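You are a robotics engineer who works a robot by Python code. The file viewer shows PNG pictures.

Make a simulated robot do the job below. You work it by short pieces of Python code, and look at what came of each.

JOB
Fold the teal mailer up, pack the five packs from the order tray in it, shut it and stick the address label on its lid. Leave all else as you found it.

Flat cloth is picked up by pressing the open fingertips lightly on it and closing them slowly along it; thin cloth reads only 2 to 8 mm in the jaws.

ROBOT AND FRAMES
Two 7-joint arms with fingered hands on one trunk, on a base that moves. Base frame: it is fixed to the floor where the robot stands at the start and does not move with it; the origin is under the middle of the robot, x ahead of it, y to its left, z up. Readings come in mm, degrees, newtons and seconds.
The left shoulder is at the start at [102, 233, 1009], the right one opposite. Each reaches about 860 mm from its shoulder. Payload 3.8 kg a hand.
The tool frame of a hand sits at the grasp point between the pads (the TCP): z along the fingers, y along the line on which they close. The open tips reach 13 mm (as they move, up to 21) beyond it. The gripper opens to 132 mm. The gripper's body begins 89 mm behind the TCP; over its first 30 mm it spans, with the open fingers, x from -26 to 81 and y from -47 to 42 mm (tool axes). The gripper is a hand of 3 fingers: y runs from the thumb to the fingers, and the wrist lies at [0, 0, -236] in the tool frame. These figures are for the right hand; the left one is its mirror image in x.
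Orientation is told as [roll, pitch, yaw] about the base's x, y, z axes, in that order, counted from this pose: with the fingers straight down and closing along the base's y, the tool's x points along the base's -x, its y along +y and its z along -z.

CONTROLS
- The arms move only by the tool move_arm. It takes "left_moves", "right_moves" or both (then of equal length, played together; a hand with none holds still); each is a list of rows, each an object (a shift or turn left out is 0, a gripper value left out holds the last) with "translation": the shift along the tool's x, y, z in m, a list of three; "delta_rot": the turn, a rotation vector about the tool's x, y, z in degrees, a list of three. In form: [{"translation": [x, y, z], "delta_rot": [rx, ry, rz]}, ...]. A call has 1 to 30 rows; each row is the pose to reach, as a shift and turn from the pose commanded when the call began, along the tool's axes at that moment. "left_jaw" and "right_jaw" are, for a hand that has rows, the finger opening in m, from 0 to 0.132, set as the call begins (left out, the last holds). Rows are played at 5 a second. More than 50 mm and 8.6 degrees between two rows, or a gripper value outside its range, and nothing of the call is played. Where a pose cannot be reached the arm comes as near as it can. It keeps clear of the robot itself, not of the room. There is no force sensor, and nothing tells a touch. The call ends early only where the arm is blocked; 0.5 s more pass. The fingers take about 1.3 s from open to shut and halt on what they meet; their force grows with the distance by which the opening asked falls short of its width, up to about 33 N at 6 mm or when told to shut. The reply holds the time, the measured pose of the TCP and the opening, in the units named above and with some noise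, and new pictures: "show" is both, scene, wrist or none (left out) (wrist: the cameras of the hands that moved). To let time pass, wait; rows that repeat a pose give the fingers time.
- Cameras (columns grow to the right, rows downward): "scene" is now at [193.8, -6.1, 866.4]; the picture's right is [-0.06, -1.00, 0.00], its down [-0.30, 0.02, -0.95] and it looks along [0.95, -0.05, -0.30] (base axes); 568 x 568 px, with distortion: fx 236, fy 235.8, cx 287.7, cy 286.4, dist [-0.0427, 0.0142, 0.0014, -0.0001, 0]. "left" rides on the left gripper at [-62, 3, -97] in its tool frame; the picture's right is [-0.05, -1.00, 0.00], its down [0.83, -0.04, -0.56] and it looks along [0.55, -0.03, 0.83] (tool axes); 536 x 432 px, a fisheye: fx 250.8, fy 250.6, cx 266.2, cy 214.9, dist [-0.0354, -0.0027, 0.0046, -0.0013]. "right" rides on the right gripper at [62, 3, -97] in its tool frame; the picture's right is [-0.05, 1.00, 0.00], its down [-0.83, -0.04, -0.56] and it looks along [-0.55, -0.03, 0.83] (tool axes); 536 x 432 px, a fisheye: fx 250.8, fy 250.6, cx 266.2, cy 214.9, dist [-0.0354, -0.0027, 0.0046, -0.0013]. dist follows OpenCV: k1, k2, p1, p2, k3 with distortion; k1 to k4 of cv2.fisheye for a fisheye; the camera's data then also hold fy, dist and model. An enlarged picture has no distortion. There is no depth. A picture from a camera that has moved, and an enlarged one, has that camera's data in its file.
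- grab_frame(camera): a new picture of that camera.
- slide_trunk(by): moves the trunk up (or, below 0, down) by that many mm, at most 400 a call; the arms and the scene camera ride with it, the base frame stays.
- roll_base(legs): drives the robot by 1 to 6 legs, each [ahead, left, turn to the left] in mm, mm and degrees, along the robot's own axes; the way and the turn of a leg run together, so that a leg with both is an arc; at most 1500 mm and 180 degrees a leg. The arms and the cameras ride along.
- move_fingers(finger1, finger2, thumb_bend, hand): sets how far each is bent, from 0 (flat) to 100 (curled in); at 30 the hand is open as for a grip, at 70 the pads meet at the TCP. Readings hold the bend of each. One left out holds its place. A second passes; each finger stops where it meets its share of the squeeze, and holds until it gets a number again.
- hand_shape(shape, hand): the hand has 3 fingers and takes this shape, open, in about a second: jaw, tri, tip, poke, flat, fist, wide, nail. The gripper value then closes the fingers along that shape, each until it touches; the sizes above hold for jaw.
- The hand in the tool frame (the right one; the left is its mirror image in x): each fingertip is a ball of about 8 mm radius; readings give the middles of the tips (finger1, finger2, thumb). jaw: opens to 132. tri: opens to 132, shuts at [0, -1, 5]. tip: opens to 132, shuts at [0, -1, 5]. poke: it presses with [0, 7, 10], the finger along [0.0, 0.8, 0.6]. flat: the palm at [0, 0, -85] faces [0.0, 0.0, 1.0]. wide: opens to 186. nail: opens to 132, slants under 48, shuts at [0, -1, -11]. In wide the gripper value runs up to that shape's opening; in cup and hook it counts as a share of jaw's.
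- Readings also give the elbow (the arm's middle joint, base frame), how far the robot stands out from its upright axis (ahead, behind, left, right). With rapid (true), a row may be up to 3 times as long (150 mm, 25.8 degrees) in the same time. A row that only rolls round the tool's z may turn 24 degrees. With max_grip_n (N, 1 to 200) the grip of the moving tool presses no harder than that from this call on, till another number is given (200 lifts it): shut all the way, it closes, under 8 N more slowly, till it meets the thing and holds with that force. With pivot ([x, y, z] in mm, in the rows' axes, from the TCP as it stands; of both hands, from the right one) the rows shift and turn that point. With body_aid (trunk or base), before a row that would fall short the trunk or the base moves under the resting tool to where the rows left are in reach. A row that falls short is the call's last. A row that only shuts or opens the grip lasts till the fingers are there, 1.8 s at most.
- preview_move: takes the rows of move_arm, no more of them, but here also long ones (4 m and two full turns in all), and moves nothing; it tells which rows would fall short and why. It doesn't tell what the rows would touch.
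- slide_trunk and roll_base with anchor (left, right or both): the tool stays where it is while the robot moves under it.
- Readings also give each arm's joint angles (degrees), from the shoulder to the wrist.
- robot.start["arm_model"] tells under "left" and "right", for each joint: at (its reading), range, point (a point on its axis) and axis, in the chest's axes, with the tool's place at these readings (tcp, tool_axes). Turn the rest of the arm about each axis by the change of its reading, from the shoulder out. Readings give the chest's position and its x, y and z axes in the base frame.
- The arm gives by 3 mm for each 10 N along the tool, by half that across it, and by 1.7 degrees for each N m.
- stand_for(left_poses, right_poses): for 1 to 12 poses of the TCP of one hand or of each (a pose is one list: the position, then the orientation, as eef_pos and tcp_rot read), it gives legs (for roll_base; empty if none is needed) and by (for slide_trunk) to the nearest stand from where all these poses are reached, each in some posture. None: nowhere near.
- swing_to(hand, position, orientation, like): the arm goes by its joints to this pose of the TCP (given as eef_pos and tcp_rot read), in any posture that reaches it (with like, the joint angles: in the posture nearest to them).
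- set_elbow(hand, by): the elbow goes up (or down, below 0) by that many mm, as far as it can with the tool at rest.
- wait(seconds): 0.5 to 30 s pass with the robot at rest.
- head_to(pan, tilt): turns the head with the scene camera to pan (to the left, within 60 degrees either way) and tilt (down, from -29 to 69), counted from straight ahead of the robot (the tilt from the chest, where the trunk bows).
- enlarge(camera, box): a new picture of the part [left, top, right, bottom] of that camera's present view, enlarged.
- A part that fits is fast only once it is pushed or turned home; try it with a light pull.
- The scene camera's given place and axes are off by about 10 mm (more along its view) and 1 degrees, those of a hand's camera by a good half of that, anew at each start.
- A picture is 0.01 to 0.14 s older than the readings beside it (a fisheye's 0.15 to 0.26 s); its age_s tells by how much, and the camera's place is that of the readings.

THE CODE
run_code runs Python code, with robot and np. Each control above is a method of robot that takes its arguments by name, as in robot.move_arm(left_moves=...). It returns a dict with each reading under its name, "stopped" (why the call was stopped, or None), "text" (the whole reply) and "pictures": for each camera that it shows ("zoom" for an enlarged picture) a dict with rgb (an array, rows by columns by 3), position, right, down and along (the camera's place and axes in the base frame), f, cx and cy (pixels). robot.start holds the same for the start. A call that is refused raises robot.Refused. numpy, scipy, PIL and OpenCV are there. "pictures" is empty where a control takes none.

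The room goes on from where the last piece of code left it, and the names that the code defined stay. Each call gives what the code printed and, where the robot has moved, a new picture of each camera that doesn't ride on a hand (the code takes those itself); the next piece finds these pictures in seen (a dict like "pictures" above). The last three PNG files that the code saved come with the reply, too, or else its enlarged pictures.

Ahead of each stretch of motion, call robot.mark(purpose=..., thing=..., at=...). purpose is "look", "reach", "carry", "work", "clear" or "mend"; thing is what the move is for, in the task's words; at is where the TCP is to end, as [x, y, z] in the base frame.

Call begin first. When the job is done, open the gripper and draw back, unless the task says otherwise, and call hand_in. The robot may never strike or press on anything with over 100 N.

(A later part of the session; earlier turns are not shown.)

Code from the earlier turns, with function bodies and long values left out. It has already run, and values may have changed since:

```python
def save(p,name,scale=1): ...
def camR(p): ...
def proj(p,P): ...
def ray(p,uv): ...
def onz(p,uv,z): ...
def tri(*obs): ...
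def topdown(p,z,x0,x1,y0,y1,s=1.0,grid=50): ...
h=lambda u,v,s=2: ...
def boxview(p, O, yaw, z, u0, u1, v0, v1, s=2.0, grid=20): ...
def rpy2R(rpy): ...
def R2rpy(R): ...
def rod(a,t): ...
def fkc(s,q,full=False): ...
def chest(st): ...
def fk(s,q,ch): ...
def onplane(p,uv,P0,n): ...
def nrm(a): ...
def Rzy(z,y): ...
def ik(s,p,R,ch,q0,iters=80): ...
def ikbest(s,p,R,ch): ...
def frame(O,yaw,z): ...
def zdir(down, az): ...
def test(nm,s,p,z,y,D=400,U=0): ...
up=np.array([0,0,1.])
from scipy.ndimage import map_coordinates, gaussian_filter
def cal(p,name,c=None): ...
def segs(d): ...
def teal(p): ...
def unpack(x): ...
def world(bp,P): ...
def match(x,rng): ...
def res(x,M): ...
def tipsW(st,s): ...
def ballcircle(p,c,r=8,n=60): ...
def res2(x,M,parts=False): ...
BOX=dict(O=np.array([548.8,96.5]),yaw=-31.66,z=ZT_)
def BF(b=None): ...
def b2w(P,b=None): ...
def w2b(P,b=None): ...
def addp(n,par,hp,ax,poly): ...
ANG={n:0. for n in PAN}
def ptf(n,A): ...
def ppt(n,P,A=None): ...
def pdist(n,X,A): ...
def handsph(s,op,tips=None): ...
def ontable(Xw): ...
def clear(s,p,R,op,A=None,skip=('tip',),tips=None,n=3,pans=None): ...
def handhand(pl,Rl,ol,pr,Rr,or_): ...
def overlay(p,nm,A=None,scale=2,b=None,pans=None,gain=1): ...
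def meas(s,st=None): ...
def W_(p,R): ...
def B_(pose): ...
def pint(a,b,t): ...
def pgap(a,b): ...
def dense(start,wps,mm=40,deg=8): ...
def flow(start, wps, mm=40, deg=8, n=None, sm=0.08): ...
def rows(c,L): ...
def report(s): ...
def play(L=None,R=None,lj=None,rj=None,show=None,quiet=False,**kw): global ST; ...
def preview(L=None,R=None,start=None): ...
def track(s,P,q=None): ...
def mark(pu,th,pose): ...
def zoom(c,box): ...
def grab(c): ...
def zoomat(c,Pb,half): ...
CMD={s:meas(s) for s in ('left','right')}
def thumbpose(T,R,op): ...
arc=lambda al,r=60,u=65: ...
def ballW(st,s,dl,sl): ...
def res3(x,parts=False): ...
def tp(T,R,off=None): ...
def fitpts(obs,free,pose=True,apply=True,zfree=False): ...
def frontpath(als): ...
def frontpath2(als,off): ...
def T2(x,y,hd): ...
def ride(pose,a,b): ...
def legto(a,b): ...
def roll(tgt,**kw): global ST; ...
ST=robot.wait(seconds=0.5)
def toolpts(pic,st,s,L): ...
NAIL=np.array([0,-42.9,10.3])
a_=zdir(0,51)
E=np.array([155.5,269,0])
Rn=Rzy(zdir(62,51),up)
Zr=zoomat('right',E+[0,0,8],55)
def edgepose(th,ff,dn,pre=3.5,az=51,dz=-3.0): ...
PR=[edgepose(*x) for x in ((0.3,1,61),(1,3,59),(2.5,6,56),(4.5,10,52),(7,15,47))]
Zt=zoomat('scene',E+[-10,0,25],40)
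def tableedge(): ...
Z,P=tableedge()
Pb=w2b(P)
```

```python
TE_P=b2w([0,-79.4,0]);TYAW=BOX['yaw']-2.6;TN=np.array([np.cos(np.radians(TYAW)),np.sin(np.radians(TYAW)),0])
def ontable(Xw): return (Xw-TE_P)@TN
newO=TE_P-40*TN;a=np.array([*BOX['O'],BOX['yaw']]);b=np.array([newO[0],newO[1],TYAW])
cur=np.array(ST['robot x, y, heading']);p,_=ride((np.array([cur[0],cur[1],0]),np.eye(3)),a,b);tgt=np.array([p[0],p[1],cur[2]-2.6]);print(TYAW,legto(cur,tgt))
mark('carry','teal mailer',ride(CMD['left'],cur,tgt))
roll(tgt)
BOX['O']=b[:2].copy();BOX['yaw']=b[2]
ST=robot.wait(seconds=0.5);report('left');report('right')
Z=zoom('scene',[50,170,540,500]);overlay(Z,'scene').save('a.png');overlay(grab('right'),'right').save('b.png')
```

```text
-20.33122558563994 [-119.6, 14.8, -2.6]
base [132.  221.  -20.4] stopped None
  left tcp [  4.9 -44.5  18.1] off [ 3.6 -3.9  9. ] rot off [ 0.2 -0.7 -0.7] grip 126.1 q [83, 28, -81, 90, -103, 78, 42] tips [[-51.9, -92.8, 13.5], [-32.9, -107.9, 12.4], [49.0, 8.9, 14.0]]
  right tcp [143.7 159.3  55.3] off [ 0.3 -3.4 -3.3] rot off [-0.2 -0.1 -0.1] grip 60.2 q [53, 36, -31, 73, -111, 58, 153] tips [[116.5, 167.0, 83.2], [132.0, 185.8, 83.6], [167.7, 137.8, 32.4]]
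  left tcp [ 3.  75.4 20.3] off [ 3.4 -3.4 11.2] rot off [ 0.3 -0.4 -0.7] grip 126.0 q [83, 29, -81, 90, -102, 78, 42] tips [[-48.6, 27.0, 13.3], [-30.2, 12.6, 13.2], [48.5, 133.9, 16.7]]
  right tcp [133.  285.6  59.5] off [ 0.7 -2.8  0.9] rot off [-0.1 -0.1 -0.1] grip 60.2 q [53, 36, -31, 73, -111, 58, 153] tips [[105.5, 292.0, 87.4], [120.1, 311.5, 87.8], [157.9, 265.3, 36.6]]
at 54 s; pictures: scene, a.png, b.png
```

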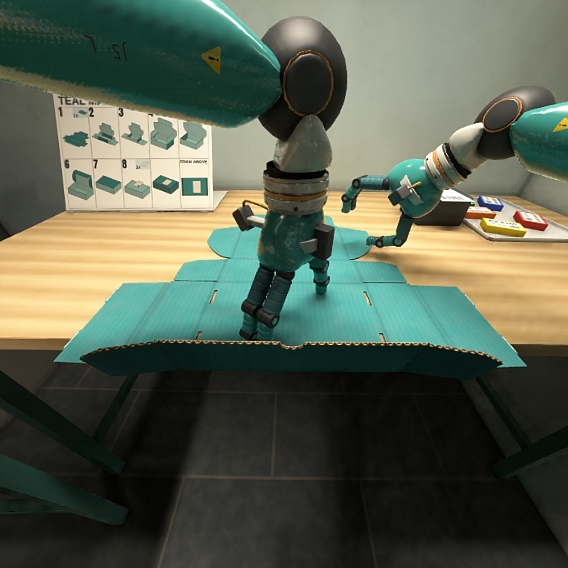

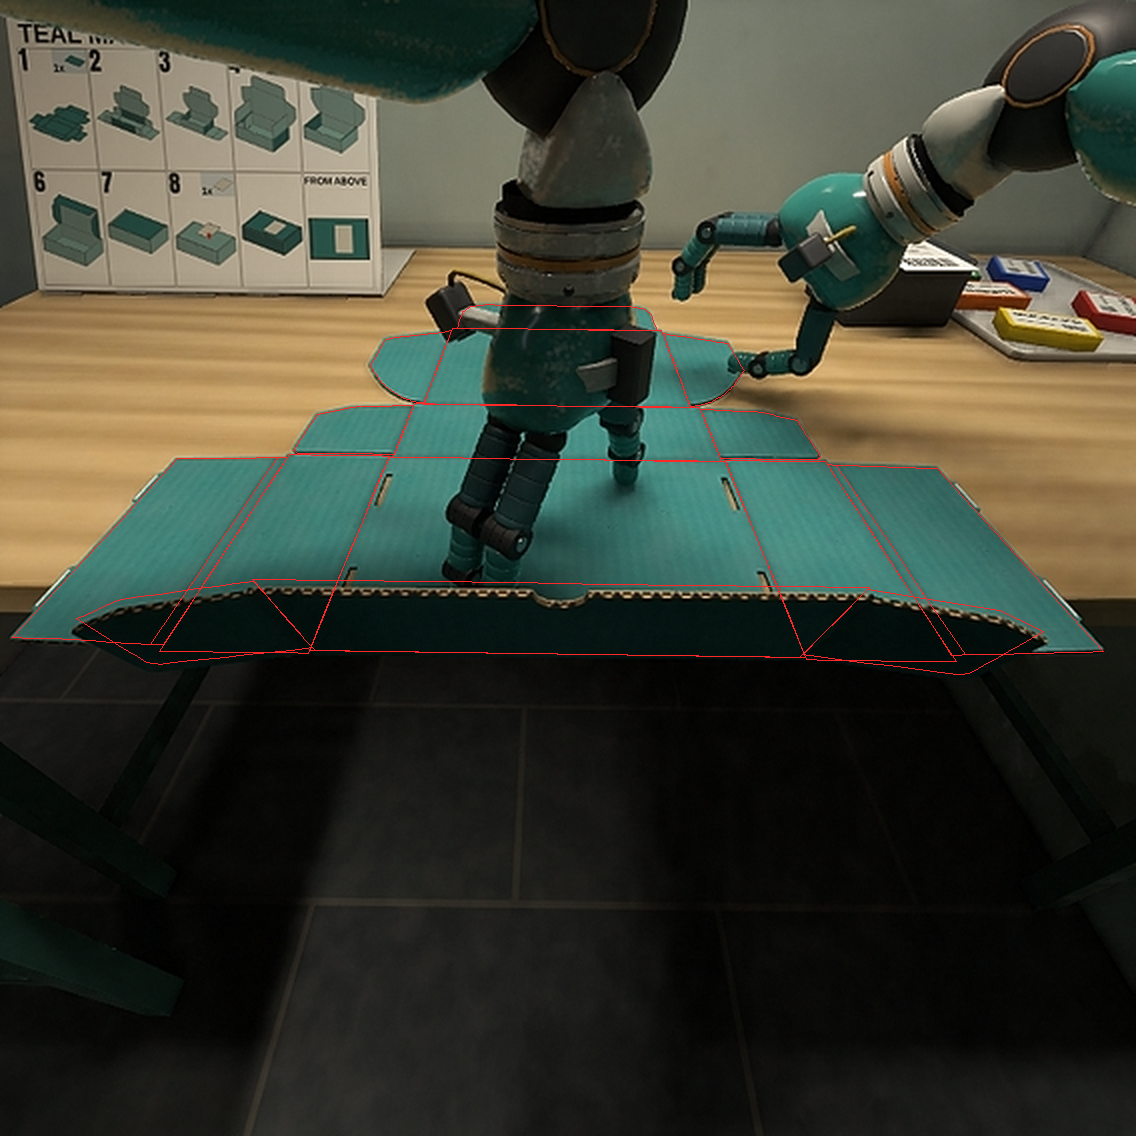

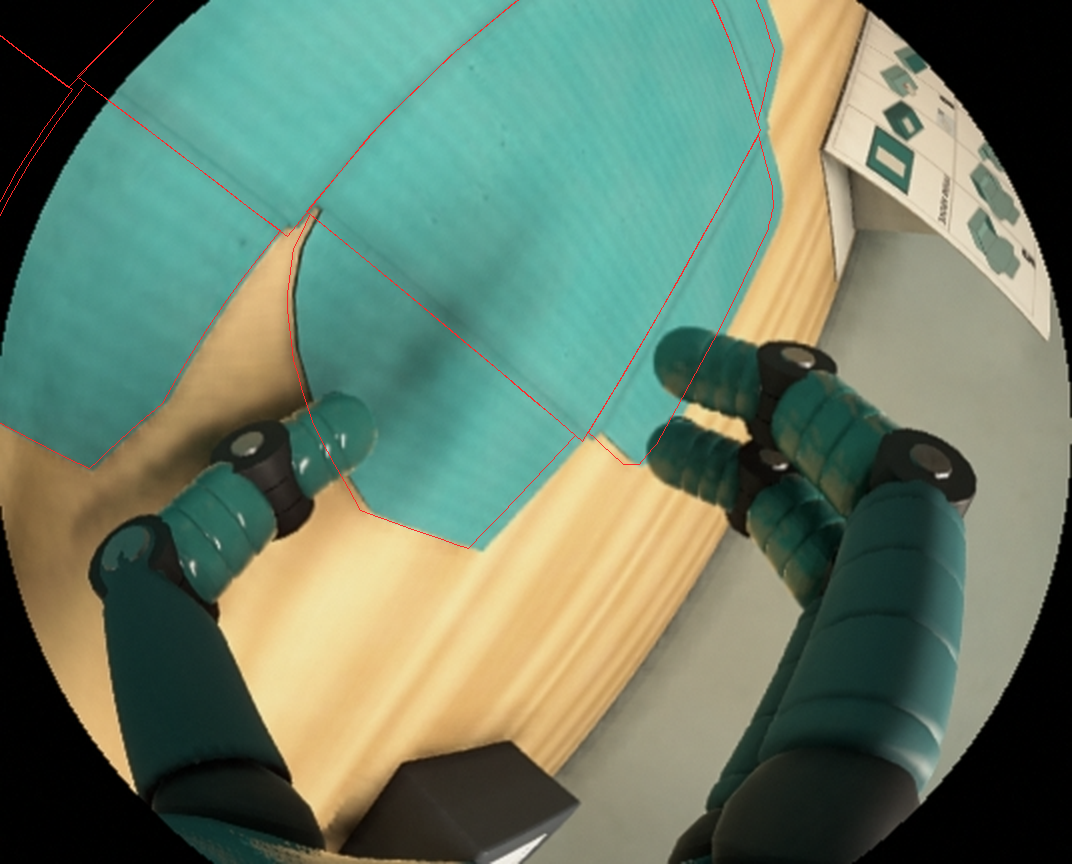

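```python
for s in CMD: CMD[s]=(CMD[s][0]+BF()[1]@np.array([0.7,-2.8,0]),CMD[s][1])
ANG['front']=76
FT={'nail':{0:[(48,-42),(33,-13),(10,-9)],24:[(56,-45),(42,-15),(20,-9)],37:[(61,-49),(49,-17),(28,-8)],60:[(62,-51.5),(53,-18),(38.5,-2)],90:[(60,-52),(61,-18),(53,4)],132:[(55,-51),(68,-19),(75,6)]},
    'jaw':{0:[(36,-40),(20,-13),(8.5,6)],60:[(50,-45),(46,-15),(38,6)],90:[(56,-49),(58,-17),(53,6)],132:[(55,-51),(68,-19),(75,6)]}}
SH={'left':'jaw','right':'nail'}
def joints(s,op):
    T=FT[SH[s]];k=sorted(T);A=np.array([T[i] for i in k],float);return np.array([[np.interp(op,k,A[:,j,c]) for c in (0,1)] for j in range(3)])
def handsph(s,op,tips=None):
    S=[];sx=1 if s=='right' else -1;pip,dip,tip=joints(s,op);m=np.array([26.,-92])
    for x,sy,nm in ((12*sx,1,'f1'),(-12*sx,1,'f2'),(0,-1,'th')):
        S.append((x,sy*tip[0],tip[1],8.2,nm+'tip'))
        for P,Q,r,n,t2 in ((tip,dip,8.7,2,'d'),(dip,pip,10,3,'m'),(pip,m,11.3,5,'p')):
            for t in np.arange(1,n+1)/n:
                c=P*(1-t)+Q*t;S.append((x,sy*c[0],c[1],r,nm+t2))
    for z in (-108,-125):
        for y in (-25,-2,21):
            for x in (-8,8):S.append((x,y,z,20,'palm'))
    for z in (-150,-175,-200):S.append((0,0,z,32,'neck'))
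    S.append((0,0,-236,44,'wrist'))
    for x in (42,55,67):S.append((sx*x,3,-104,15,'cam'))
    S.append((sx*62,3,-128,13,'cam'))
    return np.array([a[:4] for a in S],float),[a[4] for a in S]
TB=np.array([0,-40.5,-1.5])
def lidA(th):
    m=max(th-0.65*max(th-18,0),0)+6*np.cos(np.radians(th))   # elastic degrees in the back crease
    return dict(back=th,lid=0.3*m*min(1,th/20),flR=3)
def lidpose(th,C,dn,az,roll,off=TB,A=None):
    A=lidA(th) if A is None else A;T=ppt('lid',[C[0],C[1],-8.5],A);z=zdir(dn,az);R=Rzy(z,up);R=rod(z,-np.radians(roll))@R
    return T-R@off,R
C=(116,272)
for th in (20,35,50,70,90,110,132):
    best=[]
    for dn in (5,15,25,35,45):
        for az in (55,65,75,85):
            for ro in range(0,150,15):
                if abs(ro-0.85*th+10)>32: continue
                p,R=lidpose(th,C,dn,az,ro);c=clear('right',p,R,60,lidA(th),skip=('thtip','thd'),n=1,pans=['back','lid','flR','ebR','outR','inR','efR','front'])[0]
                wr=np.linalg.norm(p-236*R[:,2]-[240,-332,388])
                best.append((min(c[0],6)-max(0,wr-590)*0.3+0.1*c[0],c,dn,az,ro,round(wr)))
    print(th,[b[1:] for b in sorted(best,reverse=True)[:3]])
print(lidpose(90,C,20,70,90)[1].round(2))
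```

```text
20 [((5.3, 'ebR', 'thp'), 5, 65, 30, 574), ((4.9, 'flR', 'thm'), 15, 75, 30, 591), ((3.5, 'ebR', 'thp'), 5, 65, 15, 581)]
35 [((8.5, 'flR', 'thm'), 5, 75, 45, 580), ((8.0, 'flR', 'thm'), 5, 75, 30, 585), ((6.6, 'flR', 'thm'), 5, 75, 15, 591)]
50 [((11.2, 'flR', 'thp'), 5, 85, 45, 589), ((10.4, 'flR', 'thp'), 5, 85, 60, 587), ((7.2, 'flR', 'thp'), 5, 75, 60, 551)]
70 [((10.8, 'flR', 'thp'), 5, 85, 60, 549), ((10.2, 'flR', 'thp'), 5, 85, 75, 550), ((9.6, 'flR', 'thm'), 5, 85, 45, 551)]
90 [((11.2, 'flR', 'thp'), 5, 85, 75, 513), ((10.8, 'flR', 'thp'), 5, 85, 90, 517), ((9.5, 'flR', 'thm'), 5, 85, 60, 512)]
110 [((12.3, 'flR', 'thp'), 5, 85, 105, 495), ((12.1, 'flR', 'thm'), 5, 85, 90, 488), ((10.7, 'flR', 'thp'), 15, 85, 105, 473)]
132 [((0.8, 'flR', 'f2p'), 35, 85, 120, 420), ((0.3, 'efR', 'f2m'), 25, 85, 120, 440), ((-2.4, 'efR', 'f2m'), 15, 85, 120, 463)]
[[ 0.32 -0.34 -0.88]
 [-0.12 -0.94  0.32]
 [-0.94  0.   -0.34]]
at 54 s; pictures: none, as the robot has not moved
```

```python
Re=Rzy(zdir(24,74),up);ae=zdir(0,74);Cc=np.array([116,274,0.])
PR=flow(CMD['right'],[tp(Cc-68*ae+[0,0,32],Rzy(zdir(38,60),up),TB),tp(Cc-68*ae+[0,0,21],Re,TB)],mm=22,deg=5,n=7)
Lflat=B_(CMD['left'])
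def seesaw(tau,L0=None):
    L0=Lflat if L0 is None else L0
    Rx=rod(np.array([1.,0,0]),np.radians(tau));pv=np.array([0,40,0.]);return W_(pv+Rx@(L0[0]-pv),Rx@L0[1])
PL=[seesaw(t) for t in (0,0,1,3.5,6.5,9.5,12,13)]
print(Lflat[0],len(PR),track('right',PR),track('left',PL))
mark('work','teal mailer',PL[-1])
play(PL,PR)
Z=zoom('scene',[250,170,480,400]);save(Z,'a.png',2);Rr=grab('right');save(Rr,'b.png',2)
```

```text
[ 0.32980994 76.02754344  9.1       ] 7 (array([ 50.,  34., -18.,  49., -73.,  70.,  95.]), np.float64(0.0), np.float64(26.8)) (array([  92.,   30.,  -95.,  102., -112.,   69.,   60.]), np.float64(0.0), np.float64(38.7))
  left tcp [ 5.1 72.4 27.5] off [ 4.8 -0.6 10.5] rot off [ 0.  -0.3 -0.7] grip 127.6 q [84, 30, -84, 102, -117, 78, 56] tips [[-47.2, 25.9, 9.7], [-27.8, 11.7, 7.7], [50.0, 130.0, 36.3]]
  right tcp [165.1 260.1  55.4] off [ 0.9 -0.  -2. ] rot off [-0.1  0.  -0.4] grip 60.2 q [50, 33, -16, 49, -75, 71, 95] tips [[149.8, 251.9, 91.1], [156.1, 275.4, 91.7], [184.9, 254.2, 21.7]]
at 57 s; pictures: scene, a.png, b.png
```

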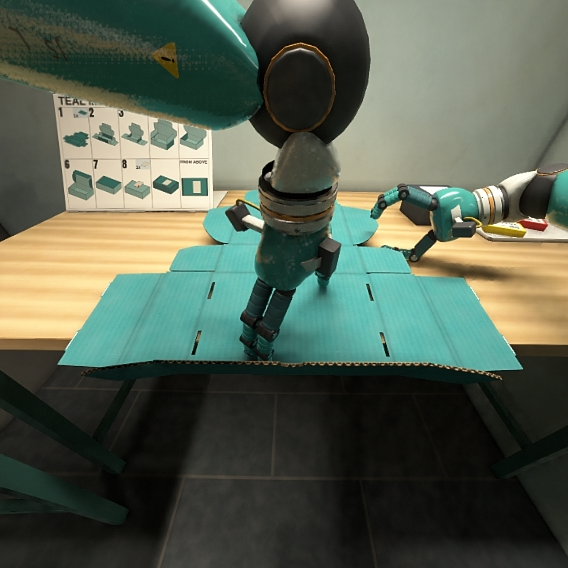

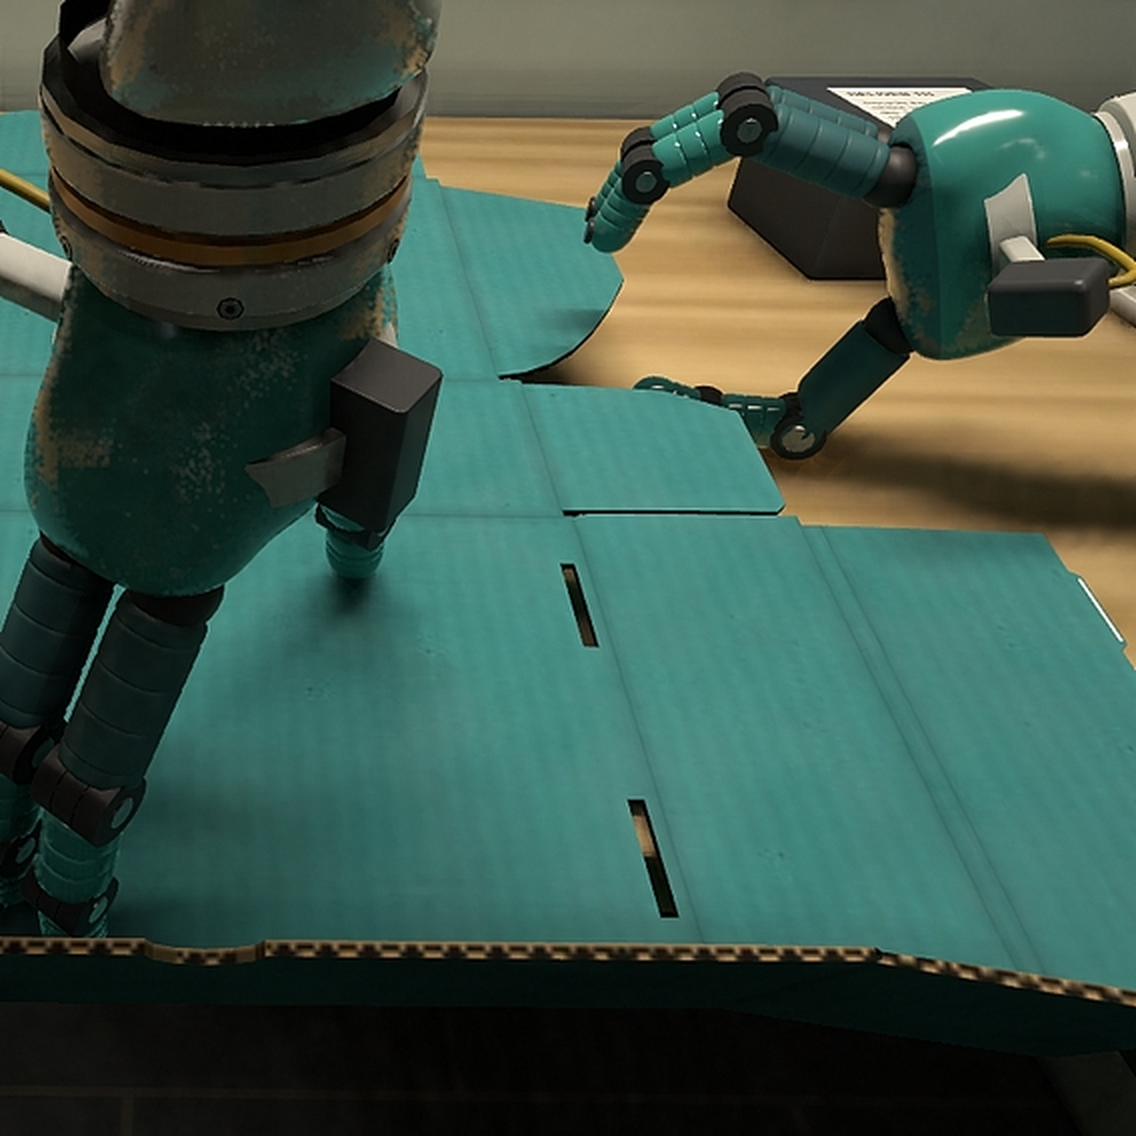

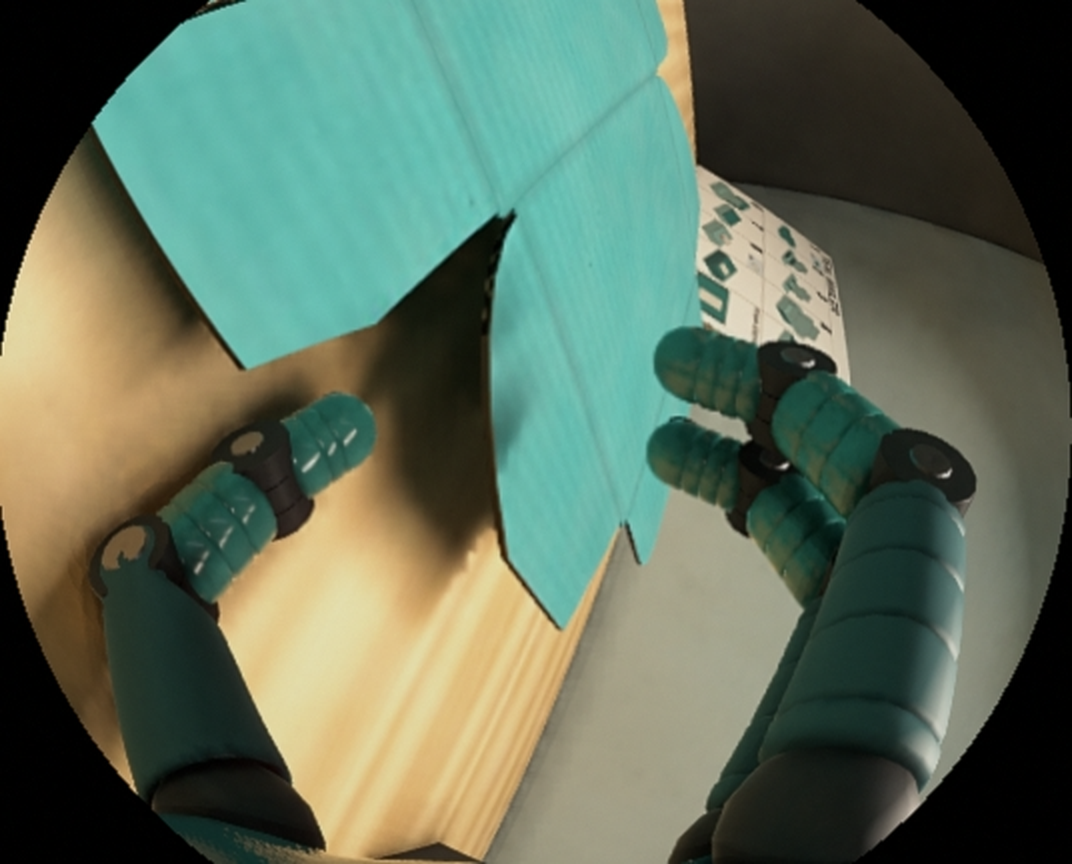

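```python
def trib(*obs):
    X,e=tri(*[(cal(p,n),h(*uv)) for p,n,uv in obs]);return w2b(X).round(1),e
print(trib((Z,'scene',(622,285)),(Rr,'right',(505,555))),trib((Z,'scene',(500,378)),(Rr,'right',(512,212))),trib((Z,'scene',(728,407)),(Rr,'right',(243,368))))
def tiltB(pose,tau):
    p,R=B_(pose);Rx=rod(np.array([1.,0,0]),-np.radians(tau));pv=np.array([0,40,0.]);return pv+Rx@(p-pv),Rx@R
for dn,az,w in ((24,74,26),(15,74,32),(12,72,36),(10,74,38)):
    R=Rzy(zdir(dn,az),up);P=tp(Cc+[0,-4,w],R,TB);print(dn,az,clear('right',*tiltB(P,13),60,dict(back=-2,lid=-1),skip=(),pans=['back','lid','flR','ebR','outR','inR'],n=4),clear('right',*B_(P),60,skip=(),pans=['front'],n=1),track('right',[P]))
```

```text
(array([178.9, 302. ,  47.8]), [1.2, 1.2]) (array([114.9, 234.9,  37.8]), [0.3, 0.3]) (array([197.7, 217.6,  34.2]), [1.8, 1.8])
24 74 [(-38.4, 'table', 'thd'), (11.3, 'flR', 'thp'), (11.9, 'lid', 'thtip'), (13.3, 'ebR', 'thp')] [(12.6, 'table', 'thd')] (array([ 54.,  28., -20.,  49., -77.,  65.,  99.]), np.float64(0.0), np.float64(46.8))
15 74 [(-36.3, 'table', 'thm'), (6.0, 'flR', 'thtip'), (6.0, 'lid', 'thtip'), (12.3, 'ebR', 'thp')] [(14.2, 'table', 'thm')] (array([ 52.,  26., -14.,  44., -71.,  68.,  89.]), np.float64(0.0), np.float64(41.8))
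12 72 [(-33.7, 'table', 'thm'), (2.0, 'flR', 'thtip'), (2.0, 'lid', 'thtip'), (10.0, 'ebR', 'thp')] [(15.4, 'table', 'thm')] (array([ 50.,  25., -12.,  46., -70.,  67.,  89.]), np.float64(0.0), np.float64(44.3))
10 74 [(-33.6, 'table', 'thm'), (0.1, 'flR', 'thtip'), (0.1, 'lid', 'thtip'), (12.2, 'ebR', 'thp')] [(15.5, 'table', 'thm')] (array([ 52.,  25., -12.,  40., -67.,  71.,  85.]), np.float64(0.0), np.float64(38.5))
at 57 s; pictures: none, as the robot has not moved
```

```python
C=(116,270)
Pin=flow(CMD['right'],[tp(Cc+[0,-7,28],Rzy(zdir(19,74),up),TB)],mm=25,deg=5)
tab=np.array([(15,17,74,5),(22,14,74,12),(30,10,75,20),(39,7,77,29),(48,5,80,37),(57,5,82,45),(66,5,84,53),(74,5,85,60),(81,6,85,66),(85,7,85,70)],float)
Pup=[W_(*lidpose(t[0],C,*t[1:])) for t in tab]
PL=[seesaw(13)]*len(Pin)+[seesaw(t) for t in (9,4,0,-1.5)]
for t,p in zip(tab,Pup):print(t[0],clear('right',*B_(p),60,lidA(t[0]),skip=('thtip','thd'),n=2),clear('left',*B_(PL[-1]),126,lidA(t[0]),pans=['back','lid','tuck','flL'],n=1),np.round(pgap(Pup[0],p),1))
print(track('right',Pin+Pup),max(pgap(a,b)[1] for a,b in zip(Pin+Pup,(Pin+Pup)[1:])))
```

```text
15.0 [(3.9, 'flR', 'thm'), (5.5, 'table', 'thm')] [(4.4, 'table', 'thd')] [0. 0.]
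22.0 [(4.5, 'flR', 'thm'), (14.1, 'ebR', 'thp')] [(4.4, 'table', 'thd')] [16.8  7.6]
30.0 [(6.0, 'flR', 'thm'), (15.9, 'ebR', 'thp')] [(4.4, 'table', 'thd')] [34.9 16.8]
39.0 [(7.4, 'flR', 'thm'), (18.5, 'ebR', 'thp')] [(4.4, 'table', 'thd')] [54.7 26.7]
48.0 [(8.9, 'flR', 'thm'), (21.5, 'ebR', 'thp')] [(4.4, 'table', 'thd')] [73.9 35.7]
57.0 [(9.7, 'flR', 'thm'), (24.4, 'ebR', 'thp')] [(4.4, 'table', 'thd')] [92.3 43.8]
66.0 [(10.7, 'flR', 'thm'), (25.6, 'lid', 'thm')] [(4.4, 'table', 'thd')] [110.2  52.1]
74.0 [(11.3, 'flR', 'thm'), (25.8, 'lid', 'thm')] [(4.4, 'table', 'thd')] [125.6  59.2]
81.0 [(11.3, 'flR', 'thp'), (25.9, 'lid', 'thm')] [(4.4, 'table', 'thd')] [138.5  64.9]
85.0 [(11.0, 'flR', 'thp'), (26.0, 'lid', 'thm')] [(4.4, 'table', 'thd')] [145.6  68.7]
(array([ 33.,  35., -14.,  80., -61.,  71.,  29.]), np.float64(0.0), np.float64(40.6)) 9.964651024989989
at 57 s; pictures: none, as the robot has not moved
```

```python
print(clear('left',*B_(PL[-1]),126,lidA(85),pans=['back','lid','tuck','flL'],n=3))
Pup2=dense(Pin[-1],Pup[1:],mm=25,deg=8.3)
mark('reach','teal mailer',Pin[-1]);play(None,Pin)
mark('work','teal mailer',Pup2[-1])
play([seesaw(t) for t in (9,4,0,-1.5)],Pup2)
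Z=zoom('scene',[110,60,520,470]);overlay(Z,'scene',lidA(85)).save('a.png');Rr=grab('right');overlay(Rr,'right',lidA(85)).save('b.png')
```

```text
[(4.4, 'table', 'thd'), (19.0, 'tuck', 'wrist'), (21.2, 'lid', 'wrist')]
  right tcp [101.8 269.2  63.6] off [-0.2 -1.9 -2.2] rot off [-0.2 -0.3 -0.3] grip 60.2 q [52, 27, -17, 48, -74, 66, 94] tips [[89.3, 260.1, 100.2], [95.5, 283.6, 100.9], [118.8, 264.0, 28.3]]
  left tcp [ 5.7 75.7 18.3] off [ 5.3 -0.5 10.1] rot off [ 0.7 -1.3 -1.1] grip 124.5 q [83, 28, -81, 89, -101, 78, 40] tips [[-48.2, 26.3, 14.2], [-27.6, 12.3, 13.2], [50.1, 132.8, 15.0]]
  right tcp [108.9 137.4 121.1] off [-0.6 -0.5 -1.7] rot off [ 0.1 -0.2 -0.2] grip 59.6 q [32, 28, -5, 80, -70, 77, 32] tips [[108.3, 97.8, 122.7], [105.8, 105.5, 145.7], [118.9, 173.5, 108.4]]
at 61 s; pictures: scene, a.png, b.png
```

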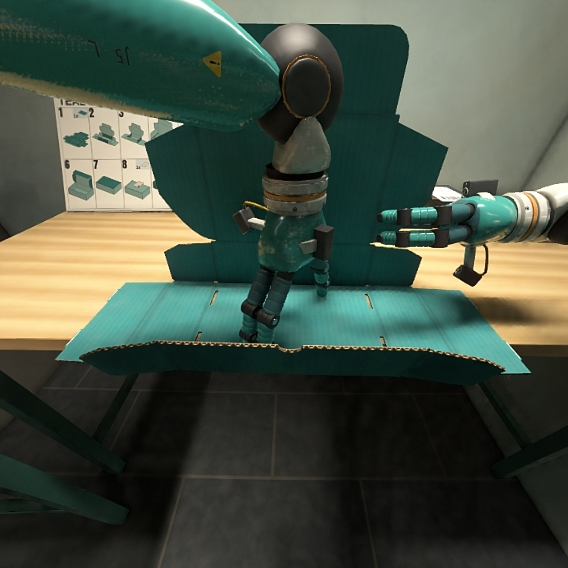

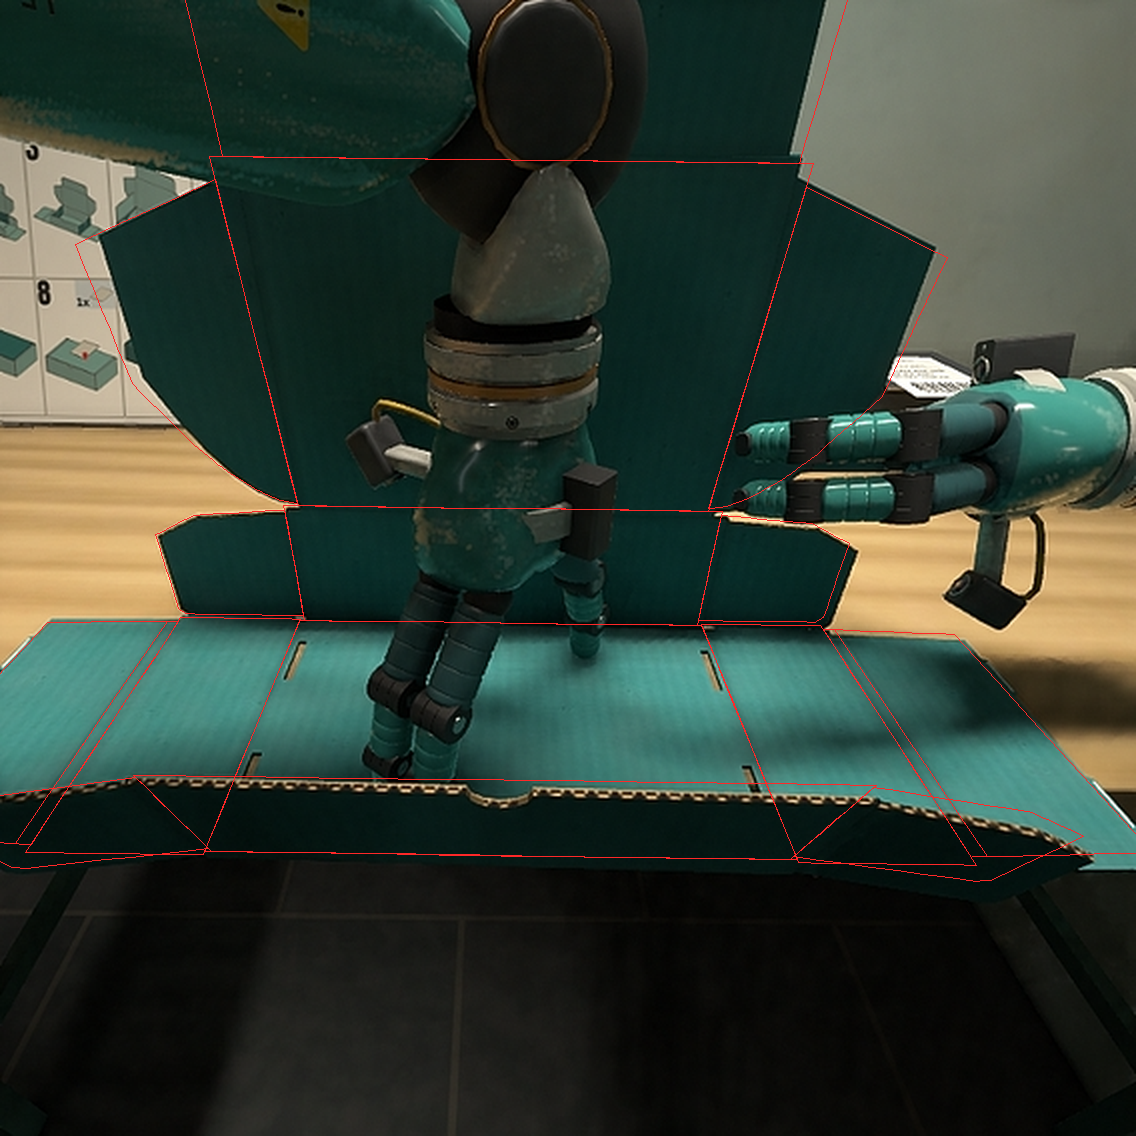

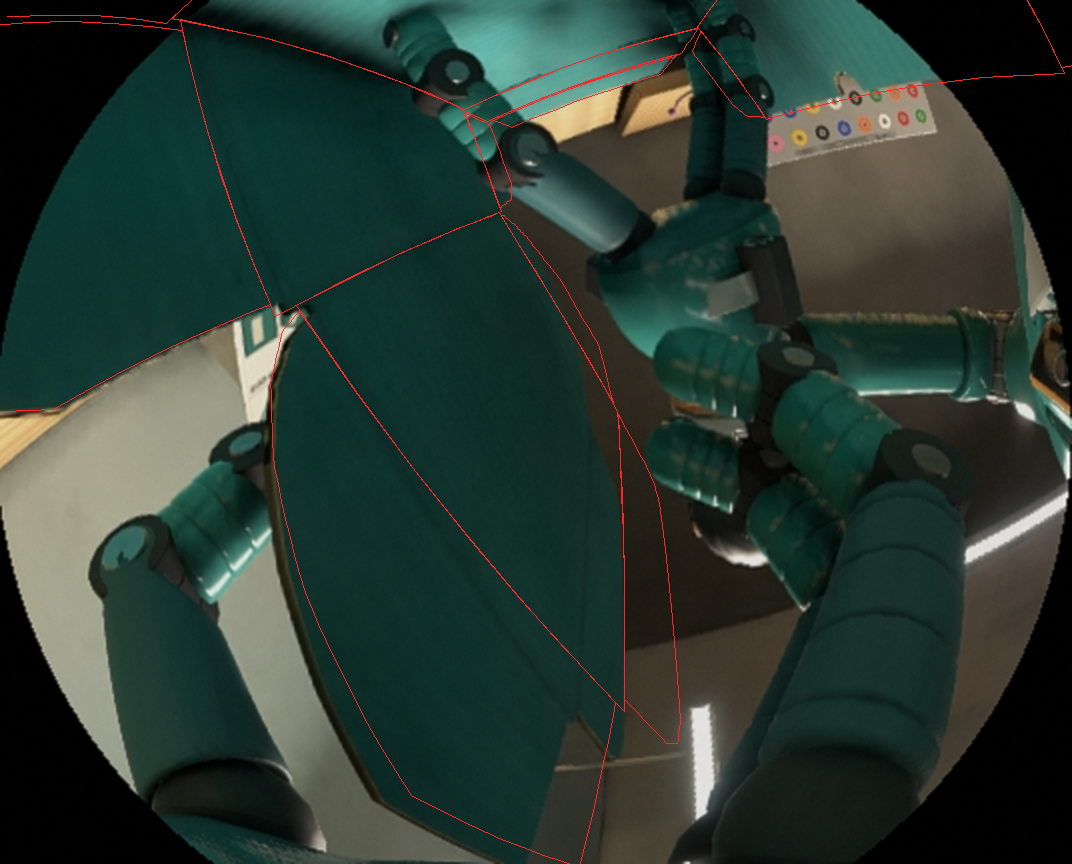

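```python
ANG.update(back=85,lid=5,efR=-8)
fitpts([(Z,'scene','ebL',(-201,220.5,1.5),h(158,535)),(Z,'scene','ebR',(201,220.5,1.5),h(857,550)),(Z,'scene','flL',(-181,368.5,1.5),h(100,236)),(Z,'scene','flR',(181,368.5,1.5),h(936,248)),(Z,'scene','lid',(115.5,399,1.5),h(801,157)),(Z,'scene','base',(-120,124.8,3),h(295,660)),(Z,'scene','base',(120,124.8,3),h(711,670)),(Z,'scene','inL',(-282.3,157.5,3),h(50,620)),(Z,'scene','inR',(282.3,157.5,3),h(968,641)),(Z,'scene','front',(0,-75.5,1.5),h(500,791))],['back','lid','flR','front'])
def lidA(th):
    m=max(th-0.65*max(th-18,0),0)+6*np.cos(np.radians(th))
    return dict(back=th,lid=0.14*m*min(1,th/20),flR=2)
TB37=np.array([0,-28.5,-8.5])
for th in (100,115,125,134):
    best=[]
    for dn in (5,12,20,28,36):
        for az in (80,86,92,98):
            for ro in range(60,150,10):
                p,R=lidpose(th,C,dn,az,ro,TB37);c=clear('right',p,R,37,lidA(th),skip=('thtip','thd'),n=1,pans=['back','lid','flR','ebR','outR','inR','efR','front','base'])[0]
                best.append((c,dn,az,ro))
    print(th,sorted(best,reverse=True)[:5])
```

```text
O [458.  105.8] yaw -21.3 d [-1.3 -3.8] -0.97 {'back': 84.9, 'lid': 4.3, 'flR': 2.2, 'front': 75.5} res [0.3 0.2 0.1 0.3 0.3 0.2 0.4 0.2 1.1 0. ]
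100 [((18.3, 'ebR', 'cam'), 5, 92, 90), ((17.7, 'flR', 'palm'), 20, 98, 130), ((16.8, 'flR', 'f2p'), 5, 98, 80), ((16.2, 'flR', 'palm'), 5, 92, 80), ((16.2, 'ebR', 'f1tip'), 20, 98, 140)]
115 [((22.1, 'flR', 'palm'), 20, 98, 140), ((18.4, 'flR', 'palm'), 28, 98, 140), ((18.4, 'flR', 'palm'), 5, 92, 100), ((18.4, 'ebR', 'cam'), 20, 98, 130), ((17.0, 'flR', 'f2p'), 36, 98, 140)]
125 [((20.8, 'flR', 'f2p'), 28, 98, 140), ((16.8, 'ebR', 'cam'), 20, 98, 140), ((16.4, 'ebR', 'cam'), 20, 92, 140), ((15.9, 'flR', 'palm'), 28, 92, 140), ((15.1, 'flR', 'palm'), 12, 92, 110)]
134 [((16.4, 'outR', 'f1d'), 28, 98, 140), ((15.1, 'ebR', 'cam'), 20, 92, 130), ((14.6, 'flR', 'f2p'), 28, 92, 140), ((13.4, 'flR', 'palm'), 12, 86, 130), ((13.0, 'inR', 'cam'), 12, 92, 120)]
at 61 s; pictures: none, as the robot has not moved
```

```python
PR=dense(CMD['right'],[W_(*lidpose(th,C,dn,az,ro,TB*(1-t)+TB37*t)) for th,dn,az,ro,t in ((72,6,85,62,0.6),(58,5,85,55,1),(43,5,85,48,1))],mm=30,deg=8.3)
cl=B_(CMD['left']);RLv=rod(np.array([1.,0,0]),np.radians(-1.5))@Rzy([0,0,-1],[0,-1,0]);pL=np.array([-252,82,16.5])
PL=[CMD['left']]*len(PR)+flow(CMD['left'],[W_(cl[0]+[-5,3,32],cl[1]),W_(pL+[25,0,26],RLv),W_(pL+[0,0,9],RLv)],mm=42)
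print(len(PR),len(PL),min(clear('left',*B_(p),124,dict(back=43),skip=(),pans=['front','efL','back','ebL'],n=9)[1:] for p in PL[4:]),track('left',PL),track('right',PR))
mark('reach','teal mailer',PL[-1])
play(PL,PR,lj=123,rj=38)
Z=zoom('scene',[40,130,540,470]);overlay(Z,'scene',dict(back=43,lid=0)).save('a.png')
```

```text
5 12 [(5.9, 'front', 'f2tip'), (16.6, 'back', 'thtip'), (70.2, 'efL', 'f1tip'), (112.7, 'ebL', 'cam')] (array([ 81.,  66., -89., 104., -94.,  67.,  55.]), np.float64(0.0), np.float64(38.4)) (array([ 50.,  27., -15.,  43., -59.,  80.,  34.]), np.float64(0.0), np.float64(34.9))
  left tcp [-251.9   87.6   31.5] off [0.1 5.6 6. ] rot off [ 0.1 -0.9 -0.8] grip 122.7 q [72, 66, -76, 103, -97, 74, 52] tips [[-265.0, 17.3, 27.2], [-240.7, 18.2, 28.6], [-250.5, 158.6, 26.4]]
  right tcp [105.3 224.9  88.7] off [ 1.3 -1.8  1.1] rot off [-0.3 -0.   0. ] grip 37.8 q [49, 24, -8, 44, -67, 82, 36] tips [[112.8, 196.0, 98.9], [112.6, 212.5, 116.9], [120.4, 244.1, 71.7]]
at 64 s; pictures: scene, a.png
```

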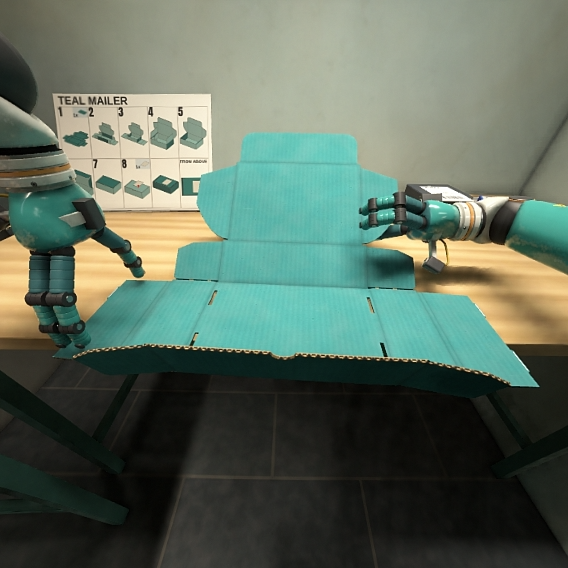

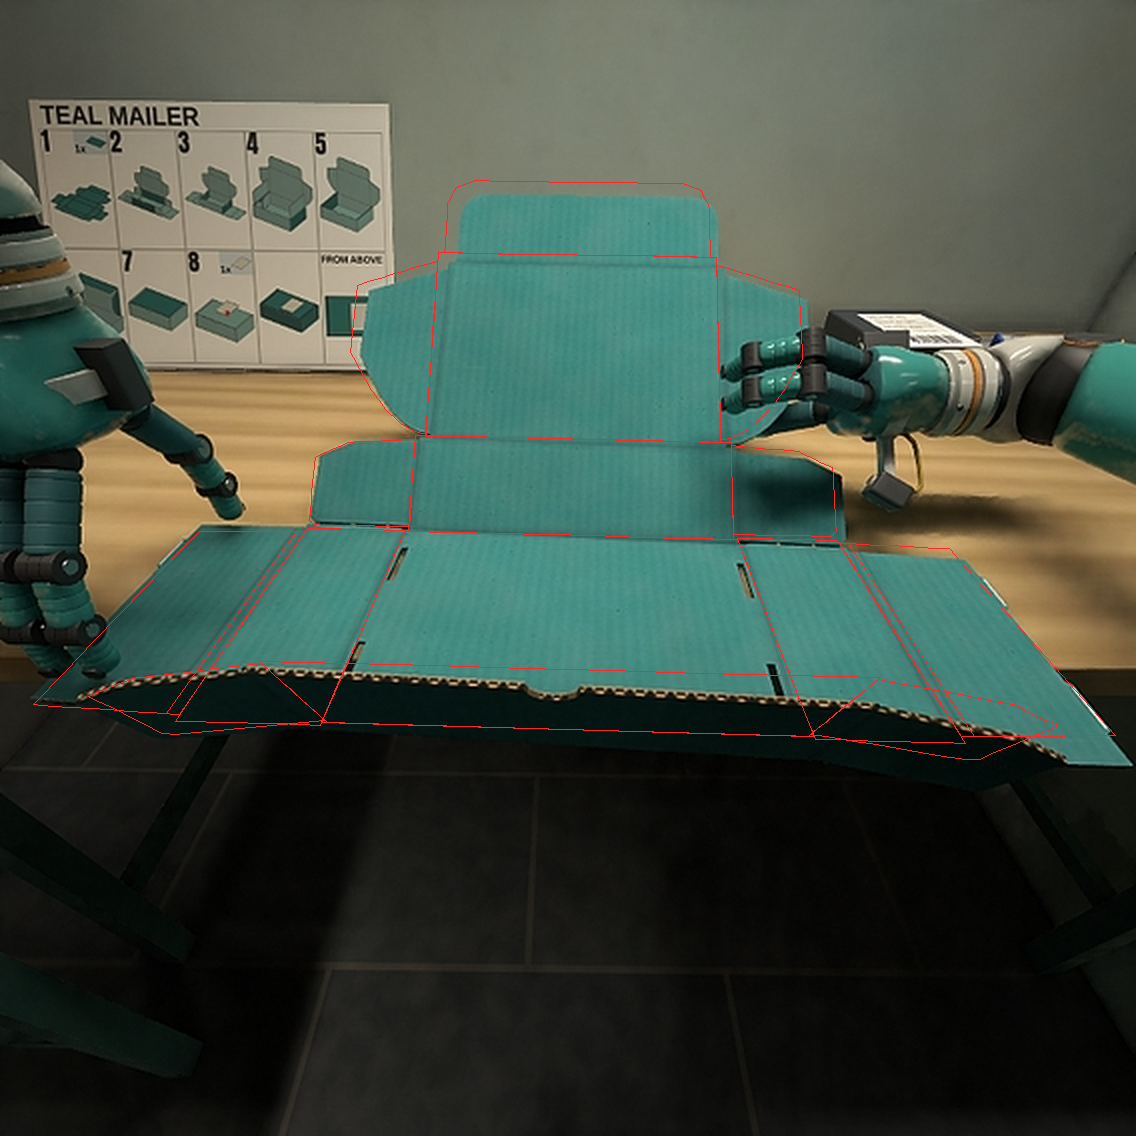

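```python
CMD['left']=meas('left')
ANG.update(back=41,lid=0,flR=0)
fitpts([(Z,'scene','ebL',(-201,220.5,1.5),h(317,456)),(Z,'scene','ebR',(201,220.5,1.5),h(840,476)),(Z,'scene','flL',(-181,368.5,1.5),h(369,291)),(Z,'scene','flR',(181,368.5,1.5),h(806,299)),(Z,'scene','lid',(-115.5,399,1.5),h(450,262)),(Z,'scene','base',(-120,124.8,3),h(397,564)),(Z,'scene','base',(120,124.8,3),h(745,580)),(Z,'scene','inL',(-282.3,157.5,3),h(201,525)),(Z,'scene','inR',(282.3,157.5,3),h(965,560)),(Z,'scene','inR',(282.3,5.5,3),h(1132,764)),(Z,'scene','front',(0,-75.5,1.5),h(551,686))],['back','lid','front'])
report('left');report('right')
for u in (-252,-126,0,126,200):
    P=b2w([[u,0,0],[u,100,0]]);a=ontable(P);print(u,'edge at v',(-a[0]/(a[1]-a[0])*100).round(1))
```

```text
O [455. 113.] yaw -23.38 d [-5.6 -5.4] -2.08 {'back': 43.5, 'lid': -4.3, 'front': 73.8} res [1.2 1.1 0.5 2.4 0.9 0.4 1.  1.  1.5 0.6 0.1]
  left tcp [-249.5   84.    31.5] off [0. 0. 0.] rot off [0. 0. 0.] grip 122.7 q [72, 66, -76, 103, -97, 74, 52] tips [[-260.0, 13.2, 27.2], [-235.8, 15.0, 28.6], [-250.7, 155.0, 26.4]]
  right tcp [102.5 234.2  88.7] off [ 1.3 -1.8  1.1] rot off [-0.3 -0.   0. ] grip 37.8 q [49, 24, -8, 44, -67, 82, 36] tips [[111.1, 205.5, 98.9], [110.3, 222.0, 116.9], [116.9, 253.9, 71.7]]
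-252 edge at v 35.7
-126 edge at v 42.4
0 edge at v 49.1
126 edge at v 55.8
200 edge at v 59.7
at 64 s; pictures: none, as the robot has not moved
```

```python
pL=np.array([-252,82,16.5])
PLa=[W_(pL+[0,0,w],RLv) for w in (6,-2,-9)]
Rz=rod(up,np.radians(3.0));Lp=PLa[-1];Lq=(Lp[0],Rz@Lp[1])
o=b2w([0,0,0]);o2=Lp[0]+Rz@(o-Lp[0]);BOX['O']=o2[:2].copy();BOX['yaw']+=3.0
PL=PLa+[pint(Lp,Lq,0.5),Lq]
tab=[(50,5,85,53),(60,5,86,60),(70,5,87,68),(80,5,88,76),(90,5,90,84),(99,5,91,92),(107,6,92,100),(114,8,92,107),(119,10,92,113),(122,12,92,117)]
Pup=[W_(*lidpose(t[0],C,*t[1:],TB37)) for t in tab]
for t,p in zip(tab[4:],Pup[4:]):print(t[0],clear('right',*B_(p),38,lidA(t[0]),skip=('thtip','thd'),n=2))
print([c for c in clear('left',*B_(Lq),123,lidA(134),pans=['back','lid','tuck','flL','ebL'],n=4)])
PR=[CMD['right']]*3+dense(CMD['right'],Pup,mm=25,deg=8.4);print(track('right',PR),len(PR))
mark('work','teal mailer',PR[-1])
play(PL,PR)
Z=zoom('scene',[40,20,540,470]);overlay(Z,'scene',lidA(122)).save('a.png');Rr=grab('right');overlay(Rr,'right',lidA(122)).save('b.png')
```

```text
90 [(18.0, 'flR', 'thp'), (18.2, 'ebR', 'cam')]
99 [(17.0, 'ebR', 'cam'), (18.7, 'flR', 'palm')]
107 [(15.3, 'ebR', 'cam'), (18.6, 'flR', 'palm')]
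114 [(15.2, 'ebR', 'cam'), (17.5, 'flR', 'palm')]
119 [(13.9, 'ebR', 'cam'), (16.9, 'flR', 'palm')]
122 [(13.1, 'ebR', 'cam'), (16.2, 'flR', 'palm')]
[(3.3, 'table', 'thd'), (41.8, 'ebL', 'thm'), (45.1, 'flL', 'palm'), (109.6, 'lid', 'palm')]
(array([ 30.,  39., -20.,  83., -60.,  73., -22.]), np.float64(0.0), np.float64(33.0)) 14
  left tcp [-247.8   81.1   18. ] off [ 4.2 -0.9 10.5] rot off [ 0.7 -0.  -0.7] grip 122.8 q [71, 64, -77, 103, -99, 73, 54] tips [[-260.9, 10.8, 13.2], [-237.0, 10.9, 14.1], [-247.1, 153.8, 13.7]]
  right tcp [111.9  84.7  81.4] off [ 0.6 -0.7 -0.5] rot off [-0.   0.1 -0.1] grip 38.2 q [28, 26, -4, 82, -76, 86, -17] tips [[127.8, 66.5, 61.0], [123.7, 55.3, 82.3], [120.1, 110.3, 96.5]]
at 67 s; pictures: scene, a.png, b.png
```

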